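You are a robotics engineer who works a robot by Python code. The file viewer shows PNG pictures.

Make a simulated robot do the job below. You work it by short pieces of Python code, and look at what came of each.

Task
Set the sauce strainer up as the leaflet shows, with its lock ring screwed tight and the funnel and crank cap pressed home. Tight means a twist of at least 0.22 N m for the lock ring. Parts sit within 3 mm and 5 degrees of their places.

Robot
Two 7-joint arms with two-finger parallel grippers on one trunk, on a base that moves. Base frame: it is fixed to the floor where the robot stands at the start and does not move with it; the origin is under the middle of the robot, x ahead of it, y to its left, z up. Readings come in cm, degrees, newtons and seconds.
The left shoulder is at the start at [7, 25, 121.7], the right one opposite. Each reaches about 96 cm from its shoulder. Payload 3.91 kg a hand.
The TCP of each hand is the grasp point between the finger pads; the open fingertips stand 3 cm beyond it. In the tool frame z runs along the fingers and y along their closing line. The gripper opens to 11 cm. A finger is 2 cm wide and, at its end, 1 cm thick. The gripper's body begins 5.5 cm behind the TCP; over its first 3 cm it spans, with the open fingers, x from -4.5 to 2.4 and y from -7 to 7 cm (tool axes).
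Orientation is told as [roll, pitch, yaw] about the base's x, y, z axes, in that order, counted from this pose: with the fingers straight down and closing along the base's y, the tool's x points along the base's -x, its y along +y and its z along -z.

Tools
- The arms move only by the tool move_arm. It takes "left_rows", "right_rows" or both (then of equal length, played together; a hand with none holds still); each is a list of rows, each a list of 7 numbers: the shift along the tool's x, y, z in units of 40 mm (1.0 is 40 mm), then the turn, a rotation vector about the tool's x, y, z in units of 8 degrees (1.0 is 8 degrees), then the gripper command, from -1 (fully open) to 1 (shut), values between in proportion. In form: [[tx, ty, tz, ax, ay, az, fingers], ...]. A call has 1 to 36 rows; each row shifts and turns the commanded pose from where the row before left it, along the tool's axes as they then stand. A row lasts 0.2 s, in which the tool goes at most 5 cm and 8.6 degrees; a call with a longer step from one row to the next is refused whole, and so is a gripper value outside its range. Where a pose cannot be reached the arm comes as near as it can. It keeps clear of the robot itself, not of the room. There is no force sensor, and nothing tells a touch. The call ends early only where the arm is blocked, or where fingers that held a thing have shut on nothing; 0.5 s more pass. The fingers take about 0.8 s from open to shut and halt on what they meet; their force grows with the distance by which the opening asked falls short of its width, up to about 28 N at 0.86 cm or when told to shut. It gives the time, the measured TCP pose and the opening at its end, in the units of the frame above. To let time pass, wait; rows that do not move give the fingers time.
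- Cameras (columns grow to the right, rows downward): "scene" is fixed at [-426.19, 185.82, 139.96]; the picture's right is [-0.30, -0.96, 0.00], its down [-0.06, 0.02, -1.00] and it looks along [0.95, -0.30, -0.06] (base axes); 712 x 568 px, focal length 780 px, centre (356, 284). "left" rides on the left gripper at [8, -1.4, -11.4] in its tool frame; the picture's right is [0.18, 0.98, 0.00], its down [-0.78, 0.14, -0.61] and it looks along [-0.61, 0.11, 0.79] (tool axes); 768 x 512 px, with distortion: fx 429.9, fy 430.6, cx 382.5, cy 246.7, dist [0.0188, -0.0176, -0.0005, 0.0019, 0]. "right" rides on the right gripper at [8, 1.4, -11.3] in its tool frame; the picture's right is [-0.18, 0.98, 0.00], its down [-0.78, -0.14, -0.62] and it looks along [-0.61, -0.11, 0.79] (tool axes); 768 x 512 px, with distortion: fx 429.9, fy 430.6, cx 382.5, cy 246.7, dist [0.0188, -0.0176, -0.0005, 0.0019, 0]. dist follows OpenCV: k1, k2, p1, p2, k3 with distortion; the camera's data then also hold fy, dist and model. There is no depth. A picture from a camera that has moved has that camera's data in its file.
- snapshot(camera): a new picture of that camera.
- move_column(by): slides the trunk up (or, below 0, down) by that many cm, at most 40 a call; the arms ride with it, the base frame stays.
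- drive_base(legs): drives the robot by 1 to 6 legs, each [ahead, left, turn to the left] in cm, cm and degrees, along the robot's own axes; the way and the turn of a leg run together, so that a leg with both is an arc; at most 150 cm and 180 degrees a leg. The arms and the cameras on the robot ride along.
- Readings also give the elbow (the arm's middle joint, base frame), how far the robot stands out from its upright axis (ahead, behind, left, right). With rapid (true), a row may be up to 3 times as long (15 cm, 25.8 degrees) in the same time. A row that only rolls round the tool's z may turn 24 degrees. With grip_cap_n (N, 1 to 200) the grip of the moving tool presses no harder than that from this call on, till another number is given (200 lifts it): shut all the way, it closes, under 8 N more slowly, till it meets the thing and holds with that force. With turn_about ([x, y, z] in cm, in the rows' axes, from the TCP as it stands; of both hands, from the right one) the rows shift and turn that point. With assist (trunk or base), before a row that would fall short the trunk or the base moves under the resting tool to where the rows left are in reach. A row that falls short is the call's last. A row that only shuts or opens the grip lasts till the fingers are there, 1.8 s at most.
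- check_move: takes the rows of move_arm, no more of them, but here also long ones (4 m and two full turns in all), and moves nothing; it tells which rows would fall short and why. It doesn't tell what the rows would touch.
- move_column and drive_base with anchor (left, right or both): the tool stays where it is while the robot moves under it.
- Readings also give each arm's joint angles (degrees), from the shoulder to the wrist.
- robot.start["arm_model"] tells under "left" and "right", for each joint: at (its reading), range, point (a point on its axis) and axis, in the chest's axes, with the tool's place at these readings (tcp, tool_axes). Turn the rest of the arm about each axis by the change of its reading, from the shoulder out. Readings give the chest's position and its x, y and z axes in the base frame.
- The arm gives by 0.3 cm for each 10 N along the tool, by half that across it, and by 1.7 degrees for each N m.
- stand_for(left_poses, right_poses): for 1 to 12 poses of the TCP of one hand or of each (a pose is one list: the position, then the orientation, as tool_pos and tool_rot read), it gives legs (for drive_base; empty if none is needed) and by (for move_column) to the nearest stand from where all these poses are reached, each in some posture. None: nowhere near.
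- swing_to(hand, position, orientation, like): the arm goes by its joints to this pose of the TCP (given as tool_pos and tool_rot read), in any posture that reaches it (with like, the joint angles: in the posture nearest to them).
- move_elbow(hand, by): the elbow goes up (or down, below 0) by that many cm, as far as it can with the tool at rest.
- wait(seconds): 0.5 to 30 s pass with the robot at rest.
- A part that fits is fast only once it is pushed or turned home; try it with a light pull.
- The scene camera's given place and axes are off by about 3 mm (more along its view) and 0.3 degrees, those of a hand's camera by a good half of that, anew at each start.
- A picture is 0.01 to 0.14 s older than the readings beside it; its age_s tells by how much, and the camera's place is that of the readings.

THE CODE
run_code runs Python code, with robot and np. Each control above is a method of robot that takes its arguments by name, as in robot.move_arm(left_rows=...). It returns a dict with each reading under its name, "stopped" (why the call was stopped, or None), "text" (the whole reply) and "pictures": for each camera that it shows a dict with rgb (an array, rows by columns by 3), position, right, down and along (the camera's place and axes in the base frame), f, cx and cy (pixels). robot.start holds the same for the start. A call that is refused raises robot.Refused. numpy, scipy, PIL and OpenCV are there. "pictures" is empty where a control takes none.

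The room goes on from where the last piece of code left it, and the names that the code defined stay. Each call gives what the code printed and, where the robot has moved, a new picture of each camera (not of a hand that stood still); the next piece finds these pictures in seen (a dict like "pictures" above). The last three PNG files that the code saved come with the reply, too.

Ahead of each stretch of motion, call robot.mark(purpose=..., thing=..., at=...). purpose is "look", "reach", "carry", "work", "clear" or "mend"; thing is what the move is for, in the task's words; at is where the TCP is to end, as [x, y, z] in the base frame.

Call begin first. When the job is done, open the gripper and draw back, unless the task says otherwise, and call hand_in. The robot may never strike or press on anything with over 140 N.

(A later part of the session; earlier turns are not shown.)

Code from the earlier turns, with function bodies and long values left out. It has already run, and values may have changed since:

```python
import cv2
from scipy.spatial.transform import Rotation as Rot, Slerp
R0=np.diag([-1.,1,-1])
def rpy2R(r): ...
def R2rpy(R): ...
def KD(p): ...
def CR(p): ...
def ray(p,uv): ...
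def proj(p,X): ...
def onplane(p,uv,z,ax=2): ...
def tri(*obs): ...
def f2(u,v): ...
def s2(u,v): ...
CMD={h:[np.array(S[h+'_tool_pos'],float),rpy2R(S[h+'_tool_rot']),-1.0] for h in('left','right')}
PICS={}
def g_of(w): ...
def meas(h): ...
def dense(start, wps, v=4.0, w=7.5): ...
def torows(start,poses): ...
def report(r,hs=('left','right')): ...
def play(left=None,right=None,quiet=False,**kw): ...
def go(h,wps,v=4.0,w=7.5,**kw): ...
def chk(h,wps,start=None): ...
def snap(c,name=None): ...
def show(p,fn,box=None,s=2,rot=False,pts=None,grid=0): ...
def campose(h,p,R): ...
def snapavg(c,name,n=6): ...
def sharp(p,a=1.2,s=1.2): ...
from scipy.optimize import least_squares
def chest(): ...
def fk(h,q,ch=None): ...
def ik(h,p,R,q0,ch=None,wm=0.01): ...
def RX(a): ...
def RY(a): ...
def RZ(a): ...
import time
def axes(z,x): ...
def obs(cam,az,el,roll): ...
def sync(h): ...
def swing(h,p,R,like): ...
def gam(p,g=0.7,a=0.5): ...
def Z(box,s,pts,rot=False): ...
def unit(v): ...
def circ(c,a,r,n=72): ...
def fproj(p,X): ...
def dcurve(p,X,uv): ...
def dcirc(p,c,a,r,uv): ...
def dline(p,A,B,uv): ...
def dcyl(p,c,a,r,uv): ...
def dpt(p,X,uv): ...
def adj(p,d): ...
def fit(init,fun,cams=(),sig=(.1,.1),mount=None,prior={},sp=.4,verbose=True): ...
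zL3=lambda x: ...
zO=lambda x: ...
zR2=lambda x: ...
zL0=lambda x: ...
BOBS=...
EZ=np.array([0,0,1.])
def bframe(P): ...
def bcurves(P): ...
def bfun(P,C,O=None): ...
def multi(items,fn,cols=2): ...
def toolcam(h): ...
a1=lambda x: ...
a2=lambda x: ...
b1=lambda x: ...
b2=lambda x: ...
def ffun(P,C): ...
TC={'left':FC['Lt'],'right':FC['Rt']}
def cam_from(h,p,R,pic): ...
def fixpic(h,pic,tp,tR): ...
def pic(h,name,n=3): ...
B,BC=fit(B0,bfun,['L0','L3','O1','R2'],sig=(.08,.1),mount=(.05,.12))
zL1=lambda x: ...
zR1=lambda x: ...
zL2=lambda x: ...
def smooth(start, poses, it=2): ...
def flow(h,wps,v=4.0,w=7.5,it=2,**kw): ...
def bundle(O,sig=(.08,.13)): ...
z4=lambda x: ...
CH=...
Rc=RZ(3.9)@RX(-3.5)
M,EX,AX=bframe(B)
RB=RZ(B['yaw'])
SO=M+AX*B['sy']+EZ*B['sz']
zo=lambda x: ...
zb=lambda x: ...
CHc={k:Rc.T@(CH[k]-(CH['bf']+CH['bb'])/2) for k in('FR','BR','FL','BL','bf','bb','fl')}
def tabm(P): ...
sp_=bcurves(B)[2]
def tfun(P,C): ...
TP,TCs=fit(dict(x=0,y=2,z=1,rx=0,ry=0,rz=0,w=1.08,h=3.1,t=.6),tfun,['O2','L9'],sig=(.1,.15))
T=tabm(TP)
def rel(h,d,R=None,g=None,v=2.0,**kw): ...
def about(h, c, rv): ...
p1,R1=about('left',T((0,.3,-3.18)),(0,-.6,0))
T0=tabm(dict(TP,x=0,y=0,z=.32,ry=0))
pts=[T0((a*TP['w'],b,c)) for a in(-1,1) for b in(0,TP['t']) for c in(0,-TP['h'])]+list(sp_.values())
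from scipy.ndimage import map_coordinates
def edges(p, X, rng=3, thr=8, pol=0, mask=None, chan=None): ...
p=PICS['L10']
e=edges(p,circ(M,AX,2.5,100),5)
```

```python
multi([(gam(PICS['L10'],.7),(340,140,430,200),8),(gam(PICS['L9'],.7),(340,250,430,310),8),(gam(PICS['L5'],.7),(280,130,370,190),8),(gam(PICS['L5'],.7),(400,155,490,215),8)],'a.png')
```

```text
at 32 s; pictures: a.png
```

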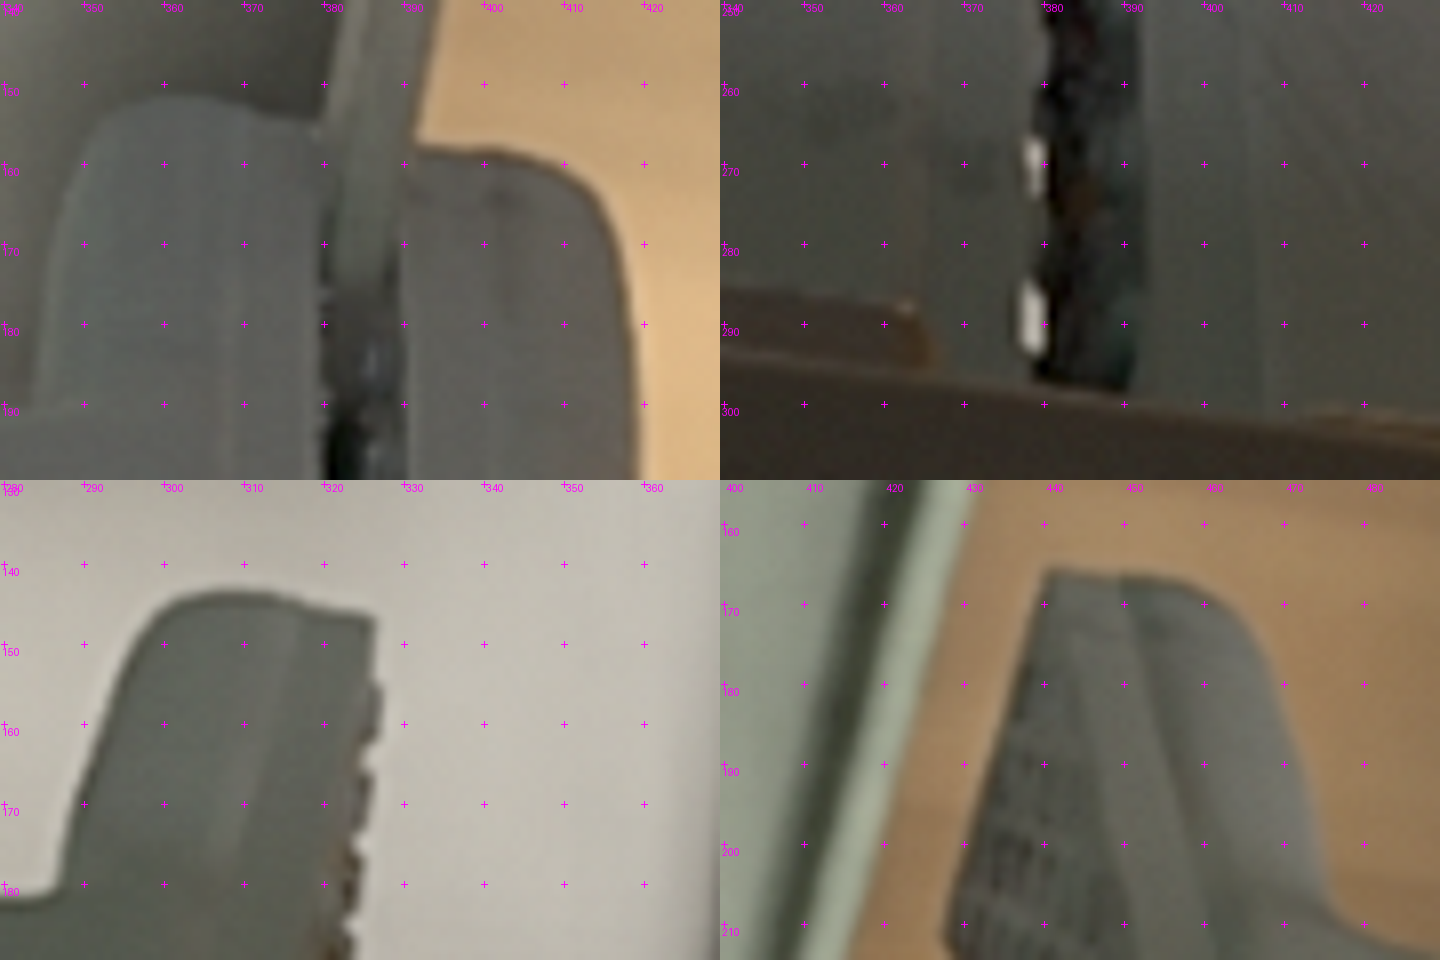

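```python
# leaflet plane (rough) and rectified matching
A0=np.array([67.37,36.56,86.19])
A1=onplane(PICS['L3'],(691,100),86.19); A2,_=tri((PICS['L1'],(204,277)),(PICS['O1'],(765,1)))
print(A0,A1,A2,_)
lu=unit(A1-A0); lv=unit((A2-A0)-lu*((A2-A0)@lu)); LW=np.linalg.norm(A1-A0); LH=(A2-A0)@lv; SCL=15
def gmask(h):
    m=np.full((512,768),255,np.uint8); cv2.fillPoly(m,[np.array([[0,245],[768,335],[768,512],[0,512]] if h=='L' else [[0,330],[768,240],[768,512],[0,512]])],0); return m
def rect(p):
    U,V=np.meshgrid(np.arange(int(LW*SCL))/SCL,np.arange(int(LH*SCL))/SCL); X=A0+U[...,None]*lu+V[...,None]*lv
    X=X.reshape(-1,3); Xc=(X-p['position'])@CR(p); uv=fproj(p,X); uv[(Xc[:,2]<.6*np.linalg.norm(Xc,axis=1))]=-10
    uv=uv.reshape(U.shape+(2,)).astype(np.float32)
    return cv2.remap(cv2.cvtColor(p['rgb'],cv2.COLOR_RGB2GRAY),uv[...,0],uv[...,1],cv2.INTER_CUBIC),uv
names=['L0','L1','L2','L3','L4','L5','L8','L9','L10','R1','R2','O1']
RC={k:rect(PICS[k]) for k in names}
refs=['L1','L2','L3']; TR=[]; used=[]
for rf in refs:
    I=cv2.GaussianBlur(RC[rf][0],(0,0),.8)
    for c in cv2.goodFeaturesToTrack(I,300,.02,16,blockSize=9)[:,0].astype(int):
        x,y=c; h=13; s=12
        if x<h+s or y<h+s or x>=I.shape[1]-h-s or y>=I.shape[0]-h-s or any(abs(c-u).max()<14 for u in used): continue
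        Tm=I[y-h:y+h+1,x-h:x+h+1]; o={}
        for k in names:
            J,uv=RC[k]; u=uv[y,x]
            if not(8<u[0]<760 and 8<u[1]<400): continue
            m=cv2.matchTemplate(cv2.GaussianBlur(J,(0,0),.8)[y-h-s:y+h+s+1,x-h-s:x+h+s+1],Tm,cv2.TM_CCOEFF_NORMED); j,i=np.unravel_index(m.argmax(),m.shape)
            if m[j,i]>.9 and 0<i<2*s and 0<j<2*s:
                dx=.5*(m[j,i-1]-m[j,i+1])/(m[j,i-1]-2*m[j,i]+m[j,i+1]); dy=.5*(m[j-1,i]-m[j+1,i])/(m[j-1,i]-2*m[j,i]+m[j+1,i])
                o[k]=fproj(PICS[k],A0+lu*(x+i-s+dx)/SCL+lv*(y+j-s+dy)/SCL)[0]
        if len(o)>=3: TR.append((c/SCL,o)); used.append(c)
print(len(TR),{k:sum(k in o for _,o in TR) for k in names})
```

```text
[67.37 36.56 86.19] [64.33 78.56 86.19] [ 82.48  37.81 112.4 ] [0.1, 0.1]
177 {'L0': 66, 'L1': 171, 'L2': 161, 'L3': 65, 'L4': 35, 'L5': 14, 'L8': 18, 'L9': 2, 'L10': 3, 'R1': 14, 'R2': 28, 'O1': 132}
at 32 s; pictures: none, as the robot has not moved
```

```python
for k in('O2','O3'): print(k,PICS[k]['tp'],PICS[k]['dd'])
zm=lambda x:Z((0,130),4.5,x)
BOBS2=[o for o in BOBS if not(o[0]=='O1' and o[1]=='sfm')]+[('L10','mouth',zm([(196,150),(245,235),(270,315),(279,400),(272,500),(250,580),(205,680),(140,762),(60,828)])),
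 ('L9','sfm',np.array([[25.7,53.7]])),('O1','sfm',zo((578,557)))]
CHO=dict(FR={'L5':(214.75,16.5),'R1':(465.1,213)},BR={'L5':(216.1,213.4),'L4':z4((646,653)),'L1':zL1((970,192))},
FL={'L5':(404.5,50.6),'L4':z4((954,386)),'L1':zL1((668,836))},BL={'L5':(373.6,231.9),'L4':z4((916,672)),'L1':zL1((392,174))},
bf={'L5':(185.3,119.8),'R1':(457,253.9),'L4':z4((596,499)),'L1':zL1((1231,515)),'L6':z4((96,290))},bb={'L5':(188.5,152.9),'R1':(459.25,266.75),'L4':z4((598,552)),'L1':zL1((1148,408)),'L6':z4((146,427))},
hm={'L5':(182.3,99.75),'R1':(450.1,244.5),'L4':z4((586,464)),'L6':z4((102,201))},fl={'L5':(225.75,202.25),'L4':z4((660,630)),'L1':zL1((928,248)),'L6':z4((331,613))},
st={'R0':f2(170,622),'R1':zR1((427,221)),'L4':z4((694,378))},se={'L0':f2(1122,839),'R0':f2(165,1006),'R1':zR1((407,778))})
allc=names+['L6','R0']; NT={h:toolcam(h) for h in TC}
TI={k:[i for i,(_,o) in enumerate(TR) if k in o] for k in names}; TU={k:np.array([TR[i][1][k] for i in TI[k]]) for k in names}
K_,D_=KD(PICS['L0']); und=lambda uv:np.c_[cv2.undistortPoints(np.array(uv,float).reshape(-1,1,2),K_,D_)[:,0],np.ones(np.size(uv)//2)]
TN={k:und(TU[k]) for k in names}; bk=list(B)
def unpack(x):
    Mt={'left':adj(NT['left'],x[:6]),'right':adj(NT['right'],x[6:12])}; C={}
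    for i,k in enumerate(allc):
        d=x[18+len(bk)+6*i:][:6]; p=PICS[k]; R=Rot.from_rotvec(np.radians(d[3:])).as_matrix()@p['tR']; m=Mt['left' if k[0]=='L' else 'right']
        q=dict(m); q['position']=p['tp']+d[:3]+R@m['position']; q['right'],q['down'],q['along']=(R@CR(m)).T; C[k]=q
    return Mt,C,dict(zip(bk,x[18:18+len(bk)]))
def parts(x):
    Mt,C,P=unpack(x); w,z,dy=x[12:15]; V=lambda *a:np.array(a,float); L=Mt['left']
    rf=np.concatenate(ffun(dict(w=w,z=z,y=5.5+dy),{'Lt':L,'Rt':Mt['right']})+[dpt(L,V(w,-.1-dy,z),V(379.5,154.7)),dpt(L,V(w,.1+dy,z),V(390,157.3)),dpt(L,V(w,-2-dy,z),V(326.7,146.3)),dpt(L,V(w,2+dy,z),V(440,165.3)),dpt(L,V(-w,2+dy,z),V(427,211.5))])
    n=unit(np.cross(lu,lv)+x[15]*.01*lu+x[16]*.01*lv); o=A0+20*lu+15*lv+n*x[17]; acc=np.zeros((len(TR),3)); ww=np.zeros(len(TR))
    for k in names:
        d=TN[k]@CR(C[k]).T; t=((o-C[k]['position'])@n)/(d@n); acc[TI[k]]+=(C[k]['position']+d*t[:,None])/t[:,None]**2; ww[TI[k]]+=1/t**2
    X=acc/ww[:,None]; rl=np.concatenate([dpt(C[k],X[TI[k]],TU[k]) for k in names])
    rb=np.concatenate([np.ravel(a) for a in bfun(P,C,BOBS2)]); rc=[]
    for k,ob in CHO.items():
        Xk,_=tri(*[(C[c],np.ravel(uv)) for c,uv in ob.items()]); rc+= [dpt(C[c],Xk,np.ravel(uv)) for c,uv in ob.items()]
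    return [rf/.4,rl/.4,rb/.4,np.concatenate(rc)/.4,x[:12]/np.tile([.17,.17,.35,.17,.17,.17],2),(x[12:15]-[1,3,.07])/[.05,.1,.1],x[18+len(bk):]/np.tile([.07]*3+[.08]*3,len(allc))]
x0=np.r_[np.zeros(12),1,3,.07,0,0,0,[B[k] for k in bk],np.zeros(6*len(allc))]
t0=time.time(); sol=least_squares(lambda x:np.concatenate(parts(x)),x0,loss='soft_l1',f_scale=1.5,max_nfev=12); print(time.time()-t0)
print([round(float(np.sqrt(np.mean(a**2))),2) for a in parts(sol.x)]); sd=np.sqrt(np.diag(np.linalg.inv(sol.jac.T@sol.jac)))
print(sol.x[:18],sd[:18]); Mt,CG,B2=unpack(sol.x); print({k:round(float(v),2) for k,v in B2.items()})
for k,d in zip(allc,sol.x[18+len(bk):].reshape(-1,6)): print(k,d,(PICS[k]['tp']+d[:3]-PICS[k]['cmd'][0]) if 'cmd' in PICS[k] else '')
```

```text
O2 [ 34.39  46.06 100.76] [ 0.06  0.21 -0.01 -0.11  0.14 -0.04]
O3 [ 34.39  46.06 100.76] [ 0.06  0.22 -0.01 -0.02  0.16 -0.02]
6.251964092254639
[1.57, 0.52, 1.15, 0.71, 0.52, 0.53, 0.55]
[ 0.09  0.03  0.21 -0.05 -0.05  0.04 -0.01  0.11 -0.36 -0.03 -0.09 -0.14  0.96  2.95  0.08 -0.23  0.13 -0.38] [0.02 0.03 0.05 0.06 0.05 0.04 0.02 0.04 0.05 0.06 0.05 0.05 0.01 0.05 0.01 0.11 0.11 0.06]
{'x': 52.9, 'y': 50.83, 'z': 101.0, 'yaw': 3.94, 'R': 2.52, 'Ri': 2.03, 'L': 7.47, 'L2': 9.3, 'rb': 1.26, 'ny': 3.43, 'nz': 5.48, 'rn': 2.11, 'rni': 1.73, 'sy': -0.98, 'sz': -8.05, 'sl': 1.59, 'sw': 0.77}
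L0 [ 0.04 -0.01 -0.01  0.03  0.02 -0.07] 
L1 [-0.01 -0.04 -0.05 -0.04  0.08 -0.02] 
L2 [-0.08  0.06  0.02 -0.06  0.04  0.04] 
L3 [ 0.02 -0.03  0.05 -0.03 -0.15  0.06] 
L4 [ 0.12 -0.02  0.02  0.   -0.01 -0.01] [-0.01 -0.1  -0.1 ]
L5 [-0.01  0.03 -0.04  0.03  0.04 -0.02] [-0.06 -0.08  0.04]
L8 [-0.   -0.04  0.03  0.01  0.03 -0.  ] [-0.07 -0.06  0.07]
L9 [-0.03  0.   -0.01  0.04 -0.02 -0.06] [-0.12  0.02 -0.18]
L10 [-0.02  0.02  0.    0.01 -0.02 -0.04] [-0.03  0.01 -0.01]
R1 [ 0.01  0.08 -0.05 -0.02 -0.01  0.08] 
R2 [ 0.04 -0.02 -0.01  0.02  0.07  0.05] 
O1 [-0.02  0.03 -0.06  0.05 -0.    0.02] 
L6 [-0.01  0.    0.05  0.01 -0.02 -0.03] [-0.01 -0.05  0.02]
R0 [ 0.02 -0.06  0.01 -0.02 -0.   -0.03]
at 32 s; pictures: none, as the robot has not moved
```

```python
TC.update(Mt); B=B2; M,EX,AX=bframe(B); RB=RZ(B['yaw']); SO=M+AX*B['sy']+EZ*B['sz']; sp_=bcurves(B)[2]
def setpose(p,c):
    for k in('position','right','down','along'): p[k]=c[k]
    return p
for k,p in list(PICS.items()):
    if 'raw' in p:
        PICS[k]=cam_from(p['raw'][0],p['tp'],p['tR'],p)
        if k in CG: setpose(PICS[k],CG[k])
OC=CG['O1']
def opic(name): return setpose(pic('right',name),OC)
for k in('O2','O3'):
    setpose(PICS[k],OC)
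    print(k,cv2.phaseCorrelate(*[cv2.cvtColor(PICS[j]['rgb'],cv2.COLOR_RGB2GRAY)[10:200,600:760].astype(np.float32) for j in('O1',k)])[0])
z3=lambda x:Z((440,180),8,x)
def tfun(P,C):
    T=tabm(P);O,L=PICS['O3'],PICS['L10'];w,h,t=P['w'],P['h'],P['t']
    return [dpt(O,T((-w,0,0)),z3((465,245))),dpt(O,T((-w,0,-h)),z3((442,595))),dpt(O,T((-w,t,-h)),z3((379,586))),dline(O,T((-w,t,-h)),T((-w,t,0)),z3([(398,350),(385,520)])),
      dpt(L,T((-w,0,0)),np.array((32.3,117))),dpt(L,T((w,0,0)),np.array((53.7,173)))]
TP2,_=fit(dict(x=0,y=0,z=.3,rx=0,ry=0,rz=0,w=1.1,h=3.2,t=.6),tfun,prior=dict(rx=.3,ry=.3,rz=.3,w=.02,h=.05))
print(fproj(OC,np.array(list(sp_.values()))),z3([(455,675),(297,642)]))
```

```text
O2 (0.05680874775505629, -0.14060740897231483)
O3 (-0.09100596607211742, -0.22445179633866985)
x=0.03±0.03; y=-0.01±0.02; z=0.56±0.02; rx=-0.22±0.30; ry=-0.32±0.33; rz=-0.33±0.33; w=1.11±0.01; h=3.27±0.03; t=0.55±0.03
rms [0.45, 0.39, 0.25, 0.02, 0.6, 0.51]
[[497.54 264.4 ]
 [477.51 260.09]
 [492.98 247.75]
 [511.93 251.44]] [[496.38 263.88]
 [476.62 259.75]]
at 32 s; pictures: none, as the robot has not moved
```

```python
def online(p,uv,A,a):
    o,d=ray(p,np.ravel(uv)); t=np.linalg.lstsq(np.c_[a,-d],o-A,rcond=None)[0]; return t[0],np.linalg.norm(A+a*t[0]-o-d*t[1])
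print(online(PICS['R2'],zR2((452,104)),sp_['sfp'],EZ),online(PICS['L3'],zL3((725,48)),sp_['sfp'],EZ),online(PICS['L0'],zL0((372,950)),sp_['sfp'],EZ))
rel('left',(0,.05,-2.2),v=.5)
pic('left','L11');opic('O4')
multi([(gam(PICS['O4'],1),(440,180,540,280),8),(gam(PICS['L11'],.7),(0,35,100,135),8)],'a.png')
```

```text
(np.float64(-2.326159756849254), np.float64(0.10891872720608807)) (np.float64(-2.2196257610143486), np.float64(0.05190964223508027)) (np.float64(-2.759043388396046), np.float64(0.025540215940688574))
t 33.8 stopped None
left [51.36 61.25 97.14] [-0.2 -6.3  3.7] open 0.2 err [ 0.06 -0.03 -0.03] [-0.22  0.29 -0.29] q [79.4, 78.2, -86.2, 111.1, 81.7, -79.4, 37.3]
at 34 s; pictures: scene, left, a.png
```

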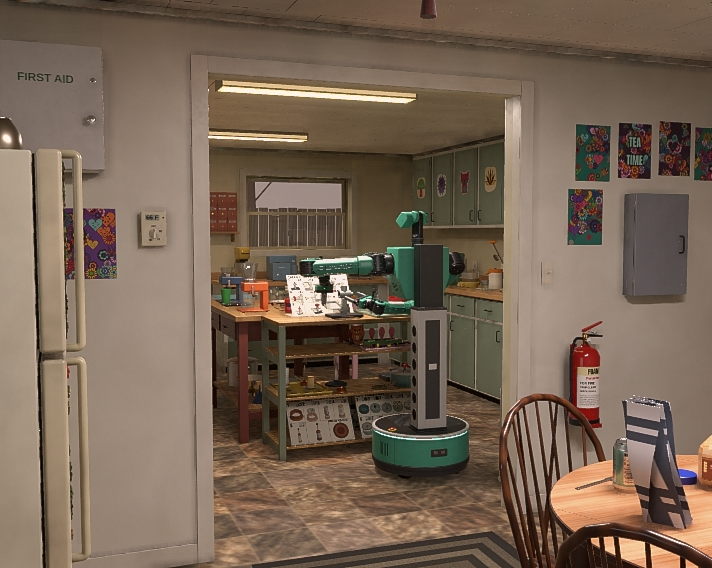

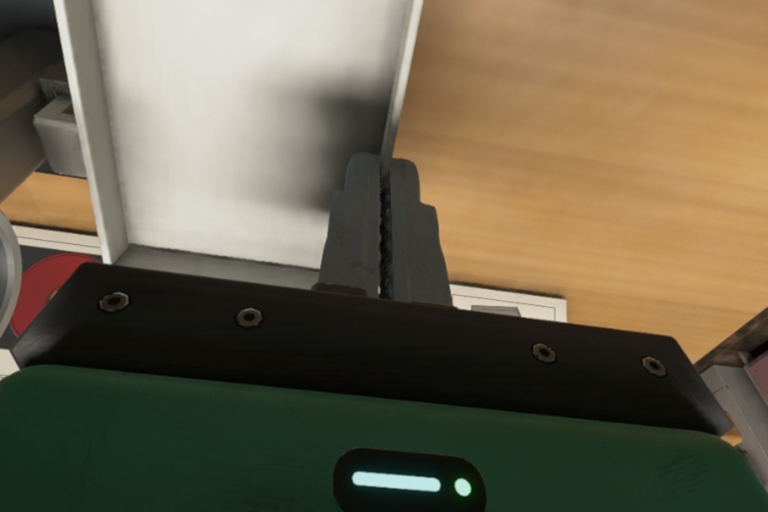

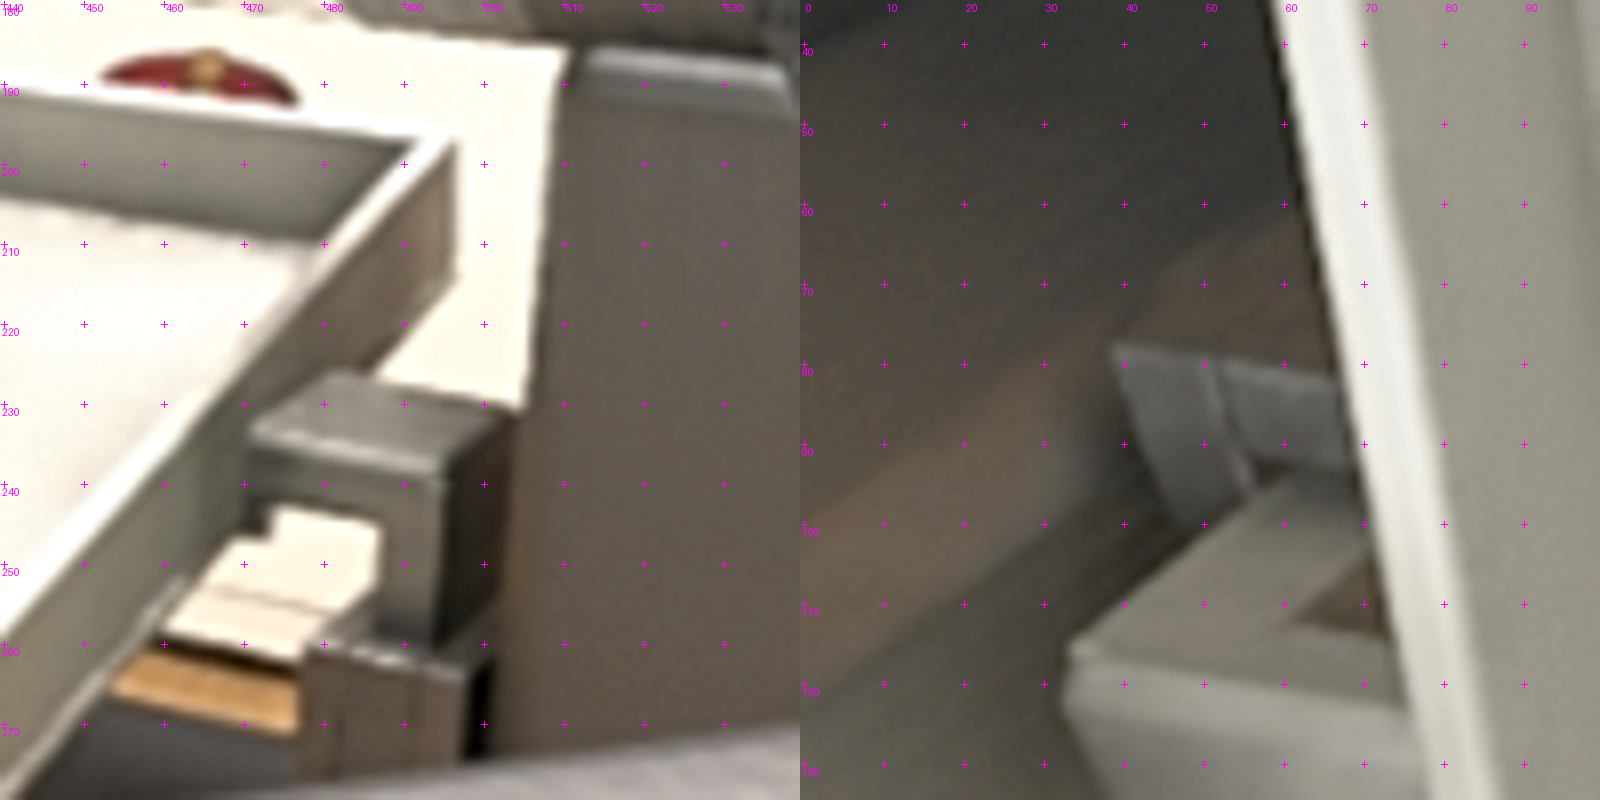

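```python
rel('left',(0,0,-.75),v=.4)
pic('left','L12');opic('O5')
multi([(gam(PICS['O5'],1),(440,180,540,280),8),(gam(PICS['L12'],.7),(0,35,100,135),8)],'a.png')
```

```text
t 34.5 stopped None
left [51.48 61.34 96.43] [-0.3 -6.2  3.7] open 0.2 err [0.18 0.06 0.01] [-0.32  0.38 -0.3 ] q [78.7, 78.1, -86.4, 110.8, 81.5, -78.5, 37.1]
at 34 s; pictures: scene, left, a.png
```

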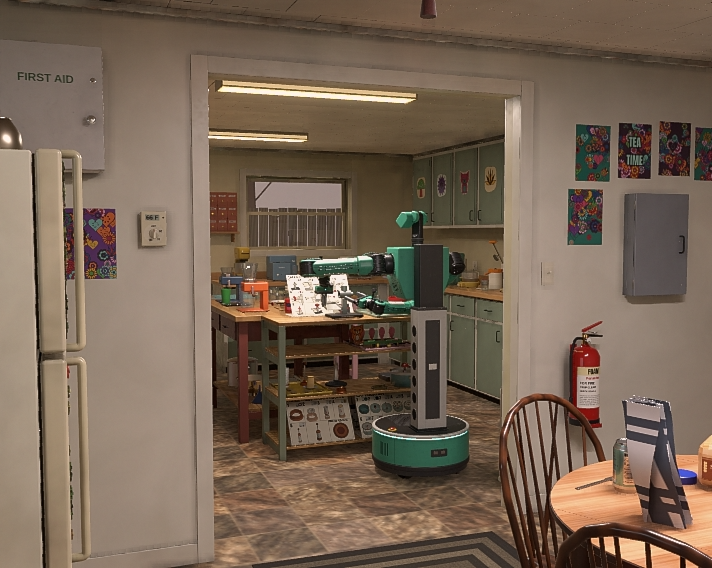

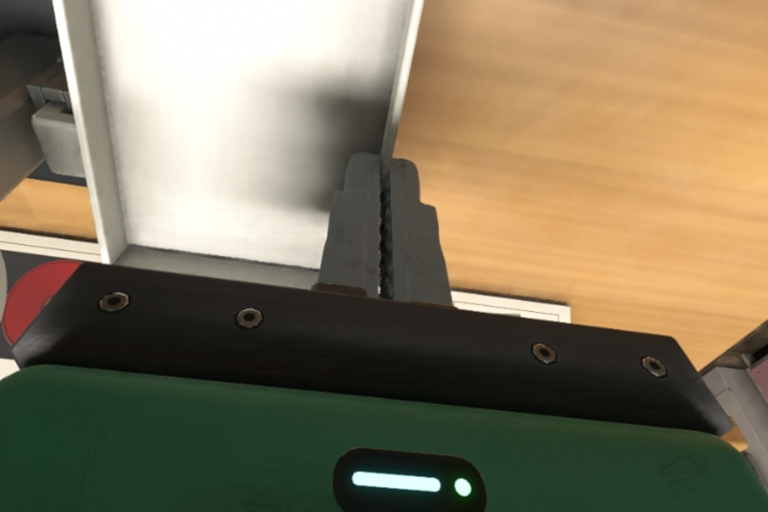

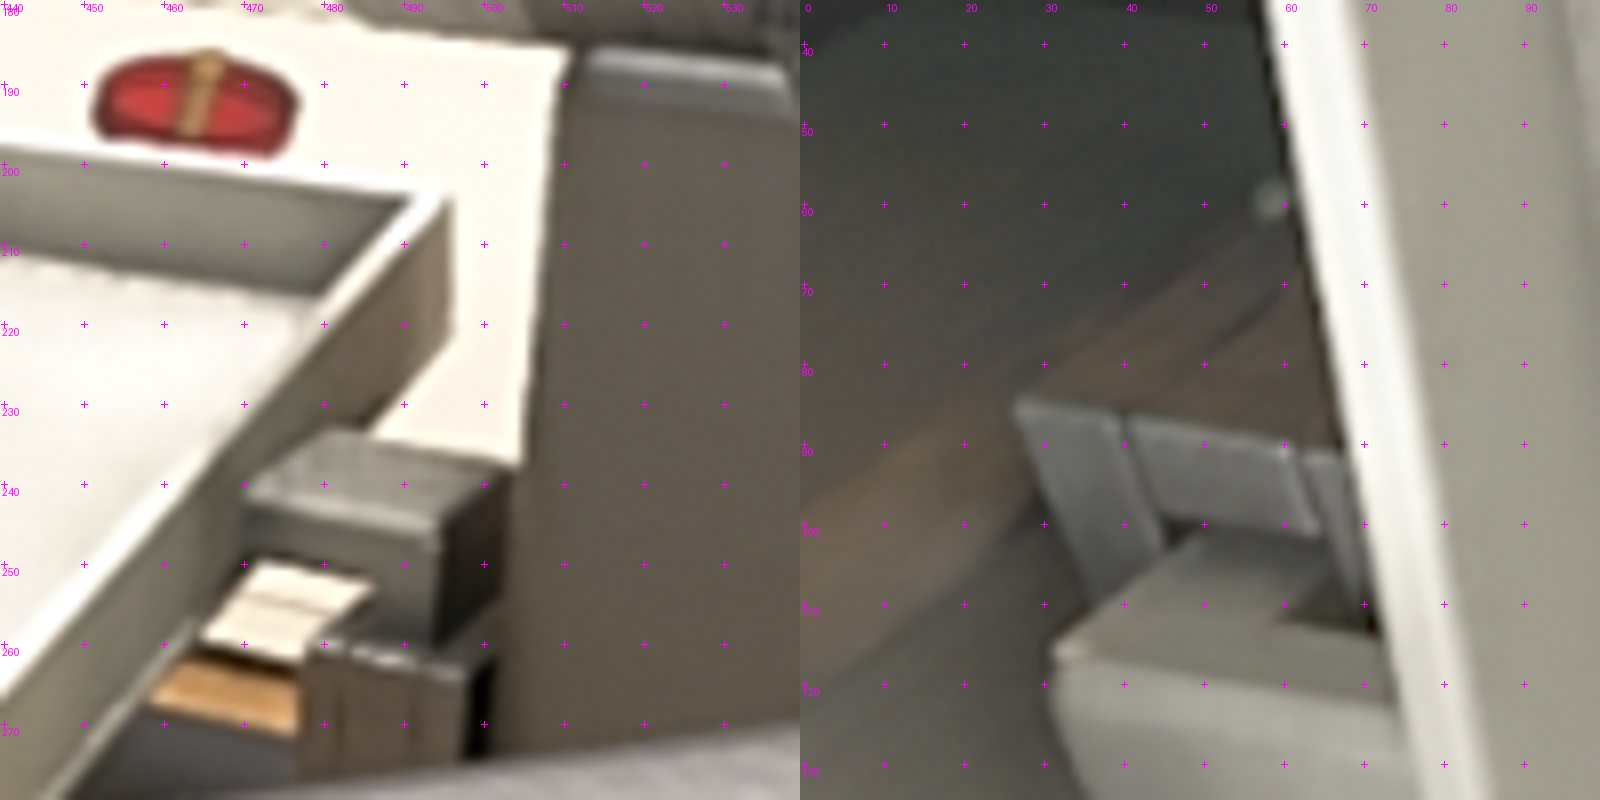

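```python
multi([(gam(PICS['R1'],1),(240,0,340,75),7),(gam(PICS['R0'],1),(400,0,500,75),7),(gam(PICS['L0'],1),(100,10,200,85),7),(gam(PICS['R2'],1),(320,145,420,220),7)],'a.png')
```

```text
at 34 s; pictures: a.png
```

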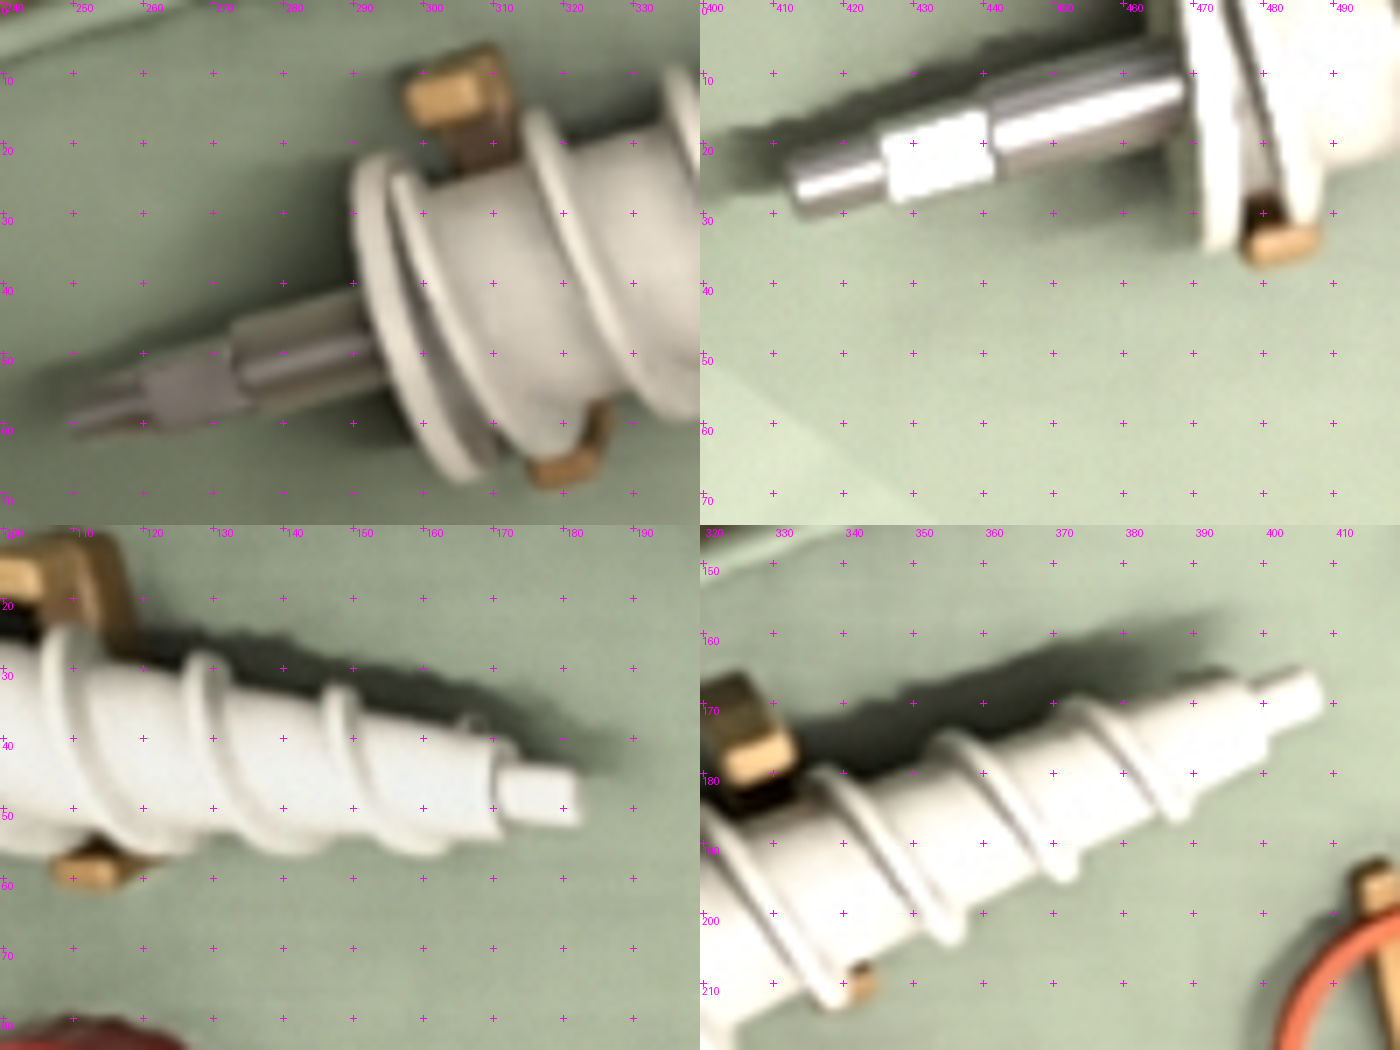

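```python
T2=lambda **k:tri(*[(PICS[c],np.ravel(uv)) for c,uv in k.items()])
aend=T2(R1=(250.3,58.3),R0=(412.7,27));atip=T2(L0=(181.5,48.5),R2=(407,168.8));adisc=T2(R1=(297,45),R0=(468.7,12.3))
print(aend,atip,adisc)
print('cradle1',T2(R1=(319.5,67),R0=(482.5,34.7)),'cradle2',T2(L0=(111.5,59.3),R2=(342,210.3),R1=zR1((695,789))))
aa=unit(atip[0]-aend[0]); print(aa,np.degrees(np.arctan2(-aa[0],aa[1])),np.linalg.norm(atip[0]-aend[0]),(adisc[0]-aend[0])@aa)
Ra=RZ(-86)@R0
chk('left',[((51,61,112),RZ(-10)@R0,None),((50,38,113),RZ(-60)@R0,None),((50,12,102),Ra,None),((50,12,90.5),Ra,None),((50,12,104),Ra,None),((50,40,114),Ra,None),((51.5,68,113),Ra,None),((51.5,68,102.5),Ra,None),((52.7,52.5,102.5),Ra,None)])
```

```text
(array([50.61, -2.43, 89.19]), [0.03, 0.03]) (array([48.93, 21.45, 89.61]), [0.07, 0.07]) (array([50.11,  2.54, 90.13]), [0.06, 0.06])
cradle1 (array([52.51,  3.86, 89.01]), [0.03, 0.03]) cradle2 (array([51.49, 13.72, 89.12]), [0.01, 0.12, 0.13])
[-0.07  1.    0.02] 4.02122873249743 23.941626688555395 5.00353460039386
every row is in reach
at 34 s; pictures: scene
```

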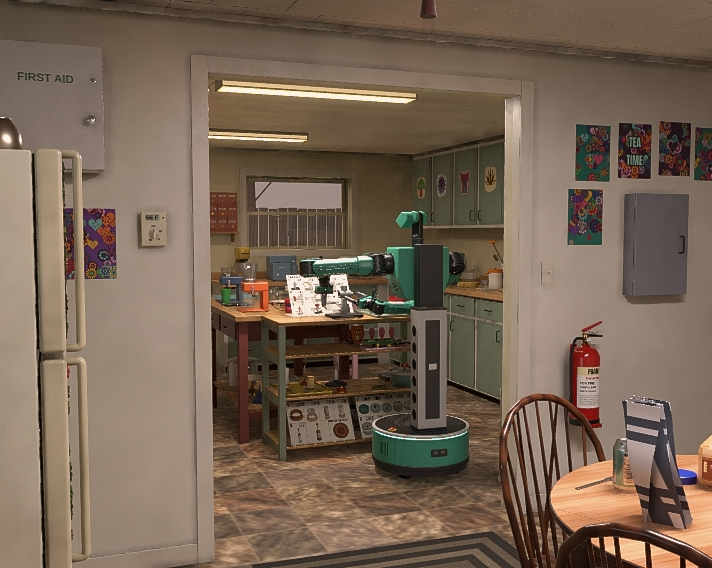

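```python
robot.mark(purpose='clear',thing='sauce chute',at=[51.4,61.3,101])
go('left',[(None,None,g_of(3))])
pa=aend[0]+aa*13.8
robot.mark(purpose='reach',thing='spiral',at=[pa[0],pa[1],100])
flow('left',[(CMD['left'][0]+EZ*4,None,None,3),((51,59,112),RZ(-15)@R0,g_of(5)),((50,38,113),RZ(-55)@R0,g_of(7)),((50,17,108),Ra,None),((pa[0],pa[1],100),Ra,None)],it=2)
pic('left','L13');opic('O6')
show(PICS['O6'],'a.png',(280,170,540,300),6)
```

```text
t 35.0 stopped None
left [51.39 61.39 96.22] [ 0.1 -6.5  4.2] open 2.98 err [ 0.09  0.11 -0.2 ] [0.09 0.11 0.24] q [78.6, 78.0, -86.6, 111.0, 80.9, -78.5, 37.9]
t 39.6 stopped None
left [ 49.61  11.27 100.07] [ -0.2   0.1 -85.8] open 7.02 err [-0.03 -0.07  0.07] [0.09 0.21 0.2 ] q [84.1, 13.6, -87.6, 102.2, 84.6, -92.3, 2.5]
at 40 s; pictures: scene, left, a.png
```

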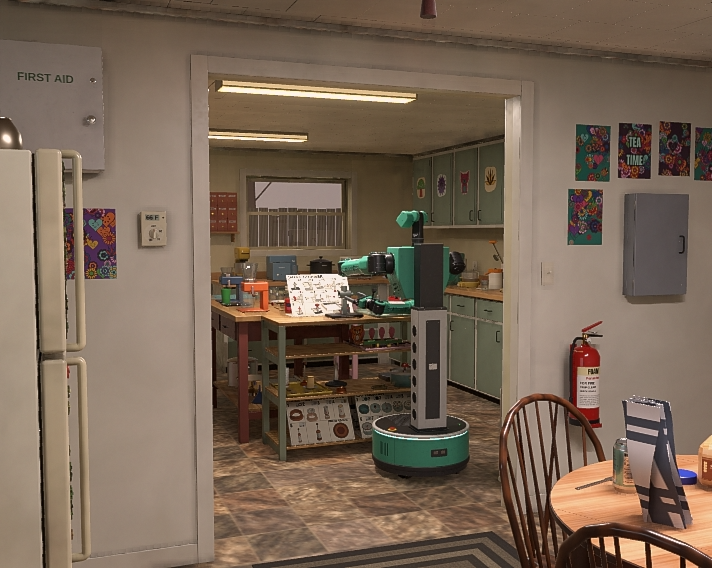

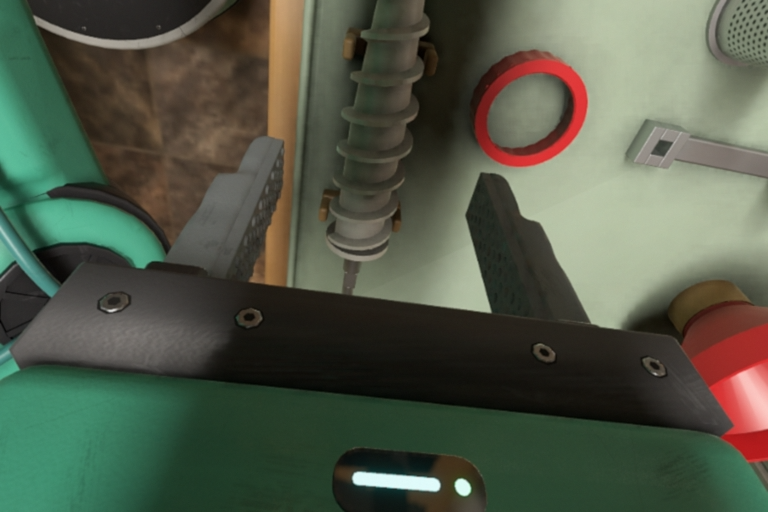

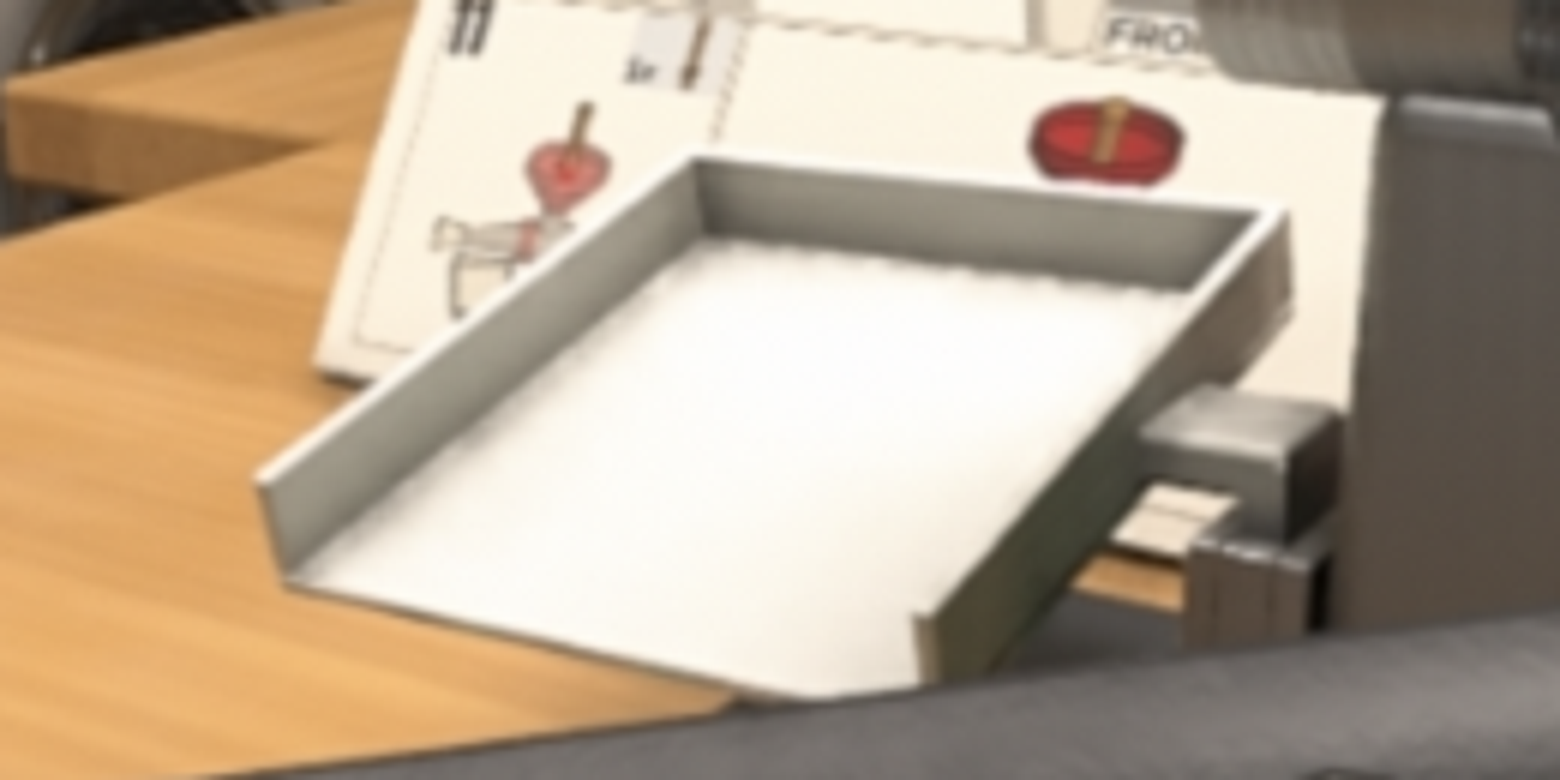

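```python
z6=lambda x:Z((280,170),6,x)
def tfun(P,C):
    T=tabm(dict(P,w=1.1,h=3.25,t=.58));O=OC
    return [dpt(O,T((-1.1,0,0)),z6((1288,460))),dpt(O,T(CHc['FL']),z6((252,482))),dpt(O,T(CHc['FR']),z6((932,617))),dpt(O,T(CHc['BR']),z6((1288,203))),dpt(O,T(CHc['fl']),z6((1190,293)))*0]
_=fit(dict(x=0,y=0,z=-2.2,rx=0,ry=0,rz=0),tfun,prior=dict(x=.05,y=.05))
p=PICS['L13']; pts=np.r_[[aend[0]+aa*s for s in np.arange(0,20,1.)],circ(aend[0]+aa*5,aa,1.85),circ(aend[0]+aa*12.8,aa,1.7,36),circ(aend[0]+aa*14.8,aa,1.7,36)]
show(gam(p,.7),'a.png',(300,0,600,300),4,pts=fproj(p,pts),grid=10)
```

```text
x=-0.00±0.04; y=-0.06±0.03; z=-2.15±0.03; rx=-2.97±0.24; ry=0.58±0.25; rz=-0.29±0.24
rms [0.41, 0.18, 0.13, 0.11, 0.0]
at 40 s; pictures: a.png
```

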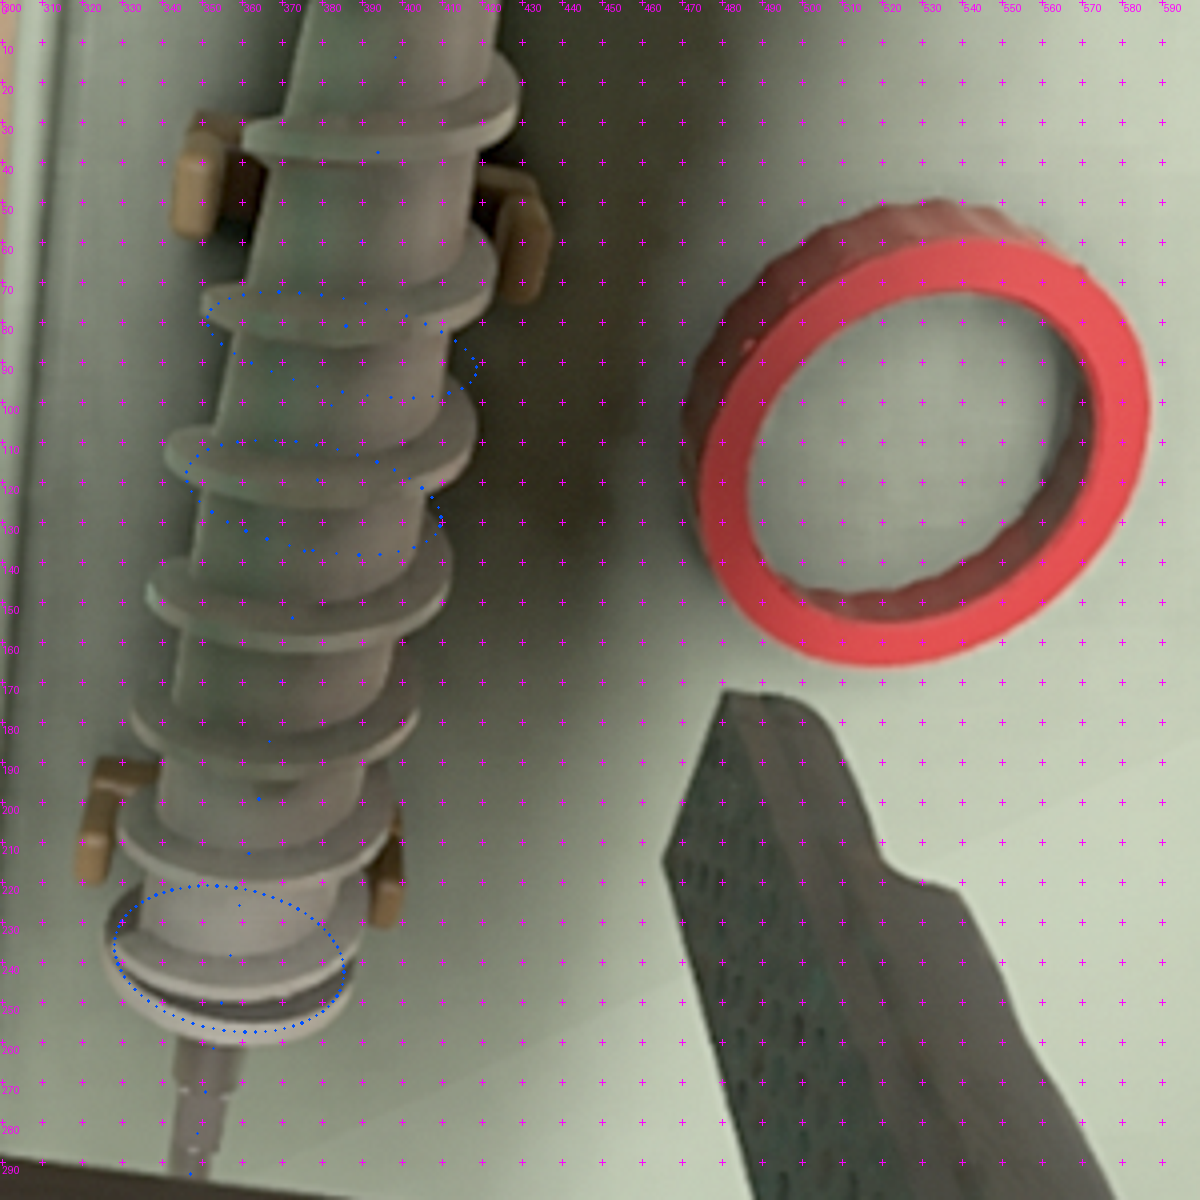

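```python
pg=pa+np.array([.03,0,1.2]); Rg=Ra
robot.mark(purpose='reach',thing='spiral',at=pg.tolist())
go('left',[(pg+EZ*3,None,g_of(5.4),3),(pg,None,None,1.5)],quiet=True)
pic('left','L14')
go('left',[(None,None,1)])
pic('left','L15')
robot.mark(purpose='carry',thing='spiral',at=(M+AX*1.8+EZ*1.2).tolist())
go('left',[(pg+EZ*3,None,None,1.5),(pg+np.array([0,3,11]),None,None,3)])
pic('left','L16')
multi([(gam(PICS[k],.7),(260,0,520,310),2,None,0) for k in('L14','L15','L16')],'a.png',3)
```

```text
t 42.8 stopped None
left [49.57 11.49 90.64] [  0.    0.  -85.8] open 3.85 err [-0.1   0.15  0.  ] [0.  0.  0.2] q [77.6, 13.6, -93.7, 99.7, 76.8, -85.6, 1.2]
t 44.4 stopped None
left [ 49.73  14.5  101.65] [  0.    0.  -85.8] open 3.85 err [0.06 0.16 0.01] [0.  0.  0.2] q [86.2, 18.3, -86.9, 105.8, 86.9, -92.9, 1.4]
at 44 s; pictures: scene, left, a.png
```

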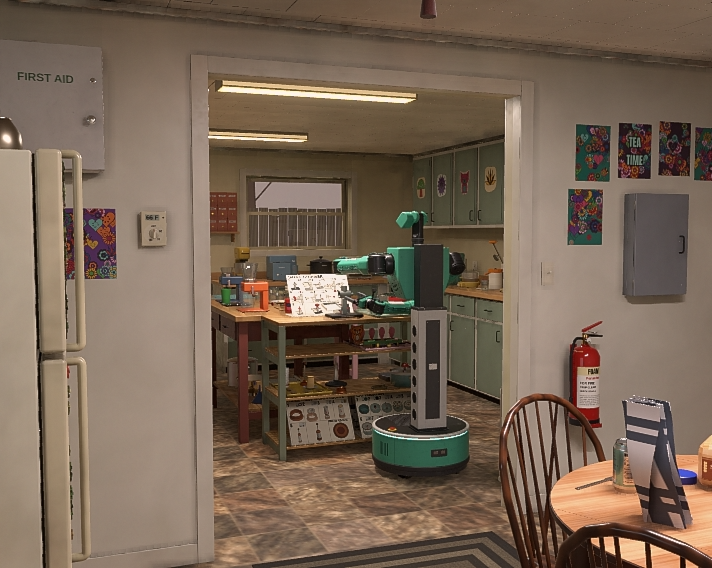

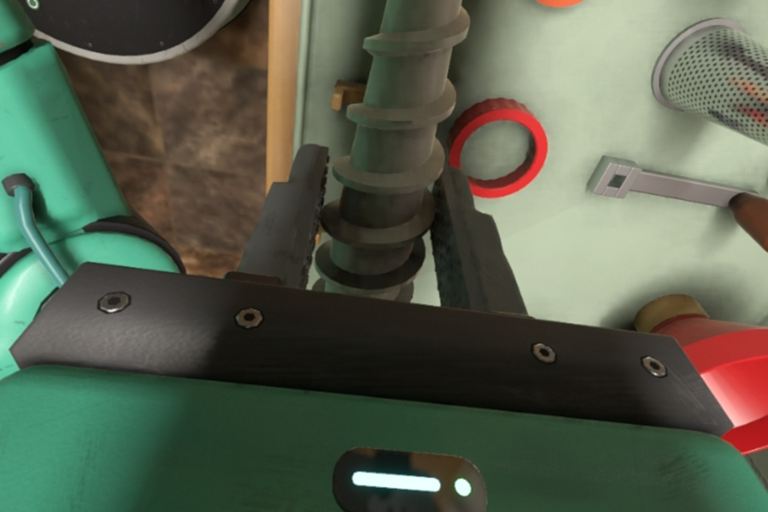

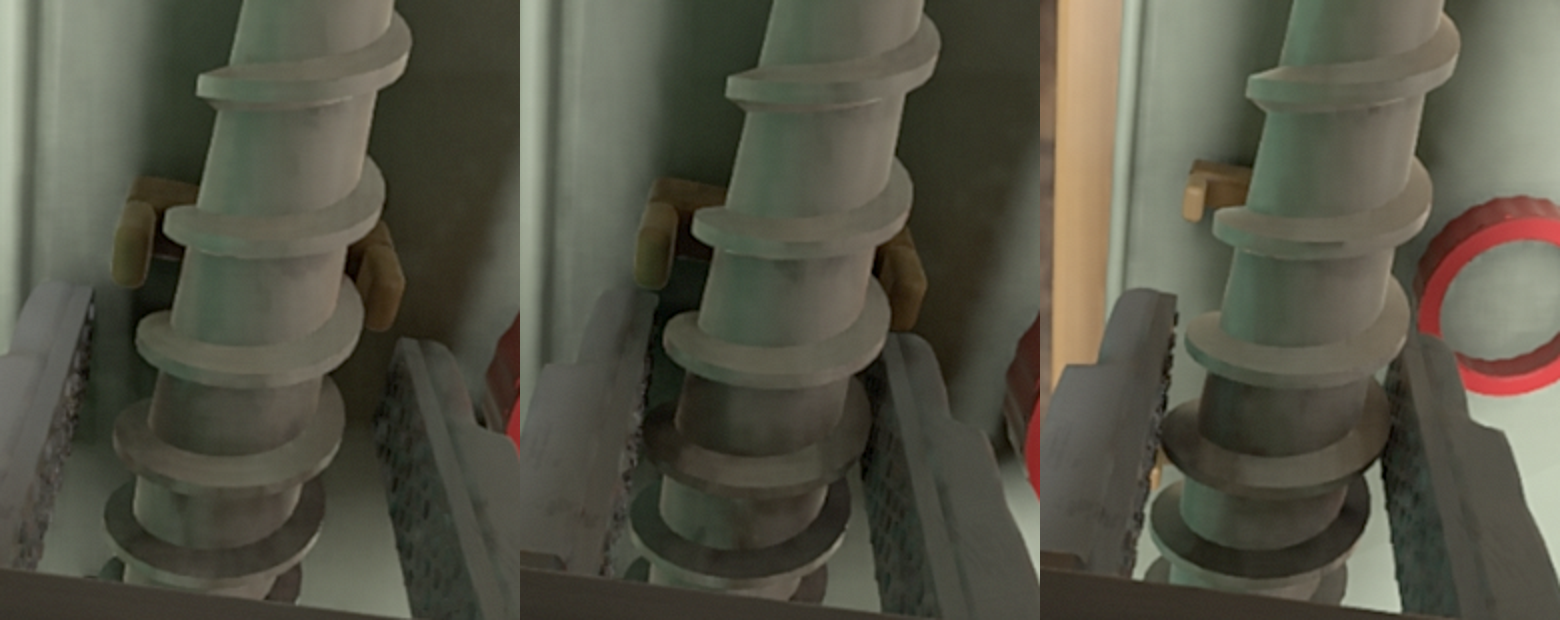

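```python
Rp=RB@RZ(-90)@R0; pp=M+AX*15.6+EZ*1.2
flow('left',[((50,24,111.5),None,None),((50.5,38,113.5),None,None),((51.5,66,113.5),RB@RX(-2.5)@RB.T@Rp,None),(pp+EZ*5+AX*.5,None,None,3),(pp,None,None,2)],v=3.5,it=2)
pic('left','L17');opic('O7')
show(gam(PICS['O7'],.9),'a.png',(240,90,520,200),5.5,pts=fproj(OC,np.array([M+AX*s for s in range(0,27)])),grid=10)
p=PICS['L17'];show(gam(p,.7),'b.png',(280,0,500,310),3.5,pts=fproj(p,np.array([M+AX*s for s in range(10,24)])),grid=10)
```

```text
t 50.3 stopped None
left [ 51.9   66.48 102.35] [ -0.1  -2.4 -86.1] open 3.85 err [0.08 0.09 0.15] [ 0.09  0.11 -0.04] q [80.4, 78.7, -78.9, 101.7, 90.5, -91.0, -63.2]
at 50 s; pictures: scene, left, a.png, b.png
```

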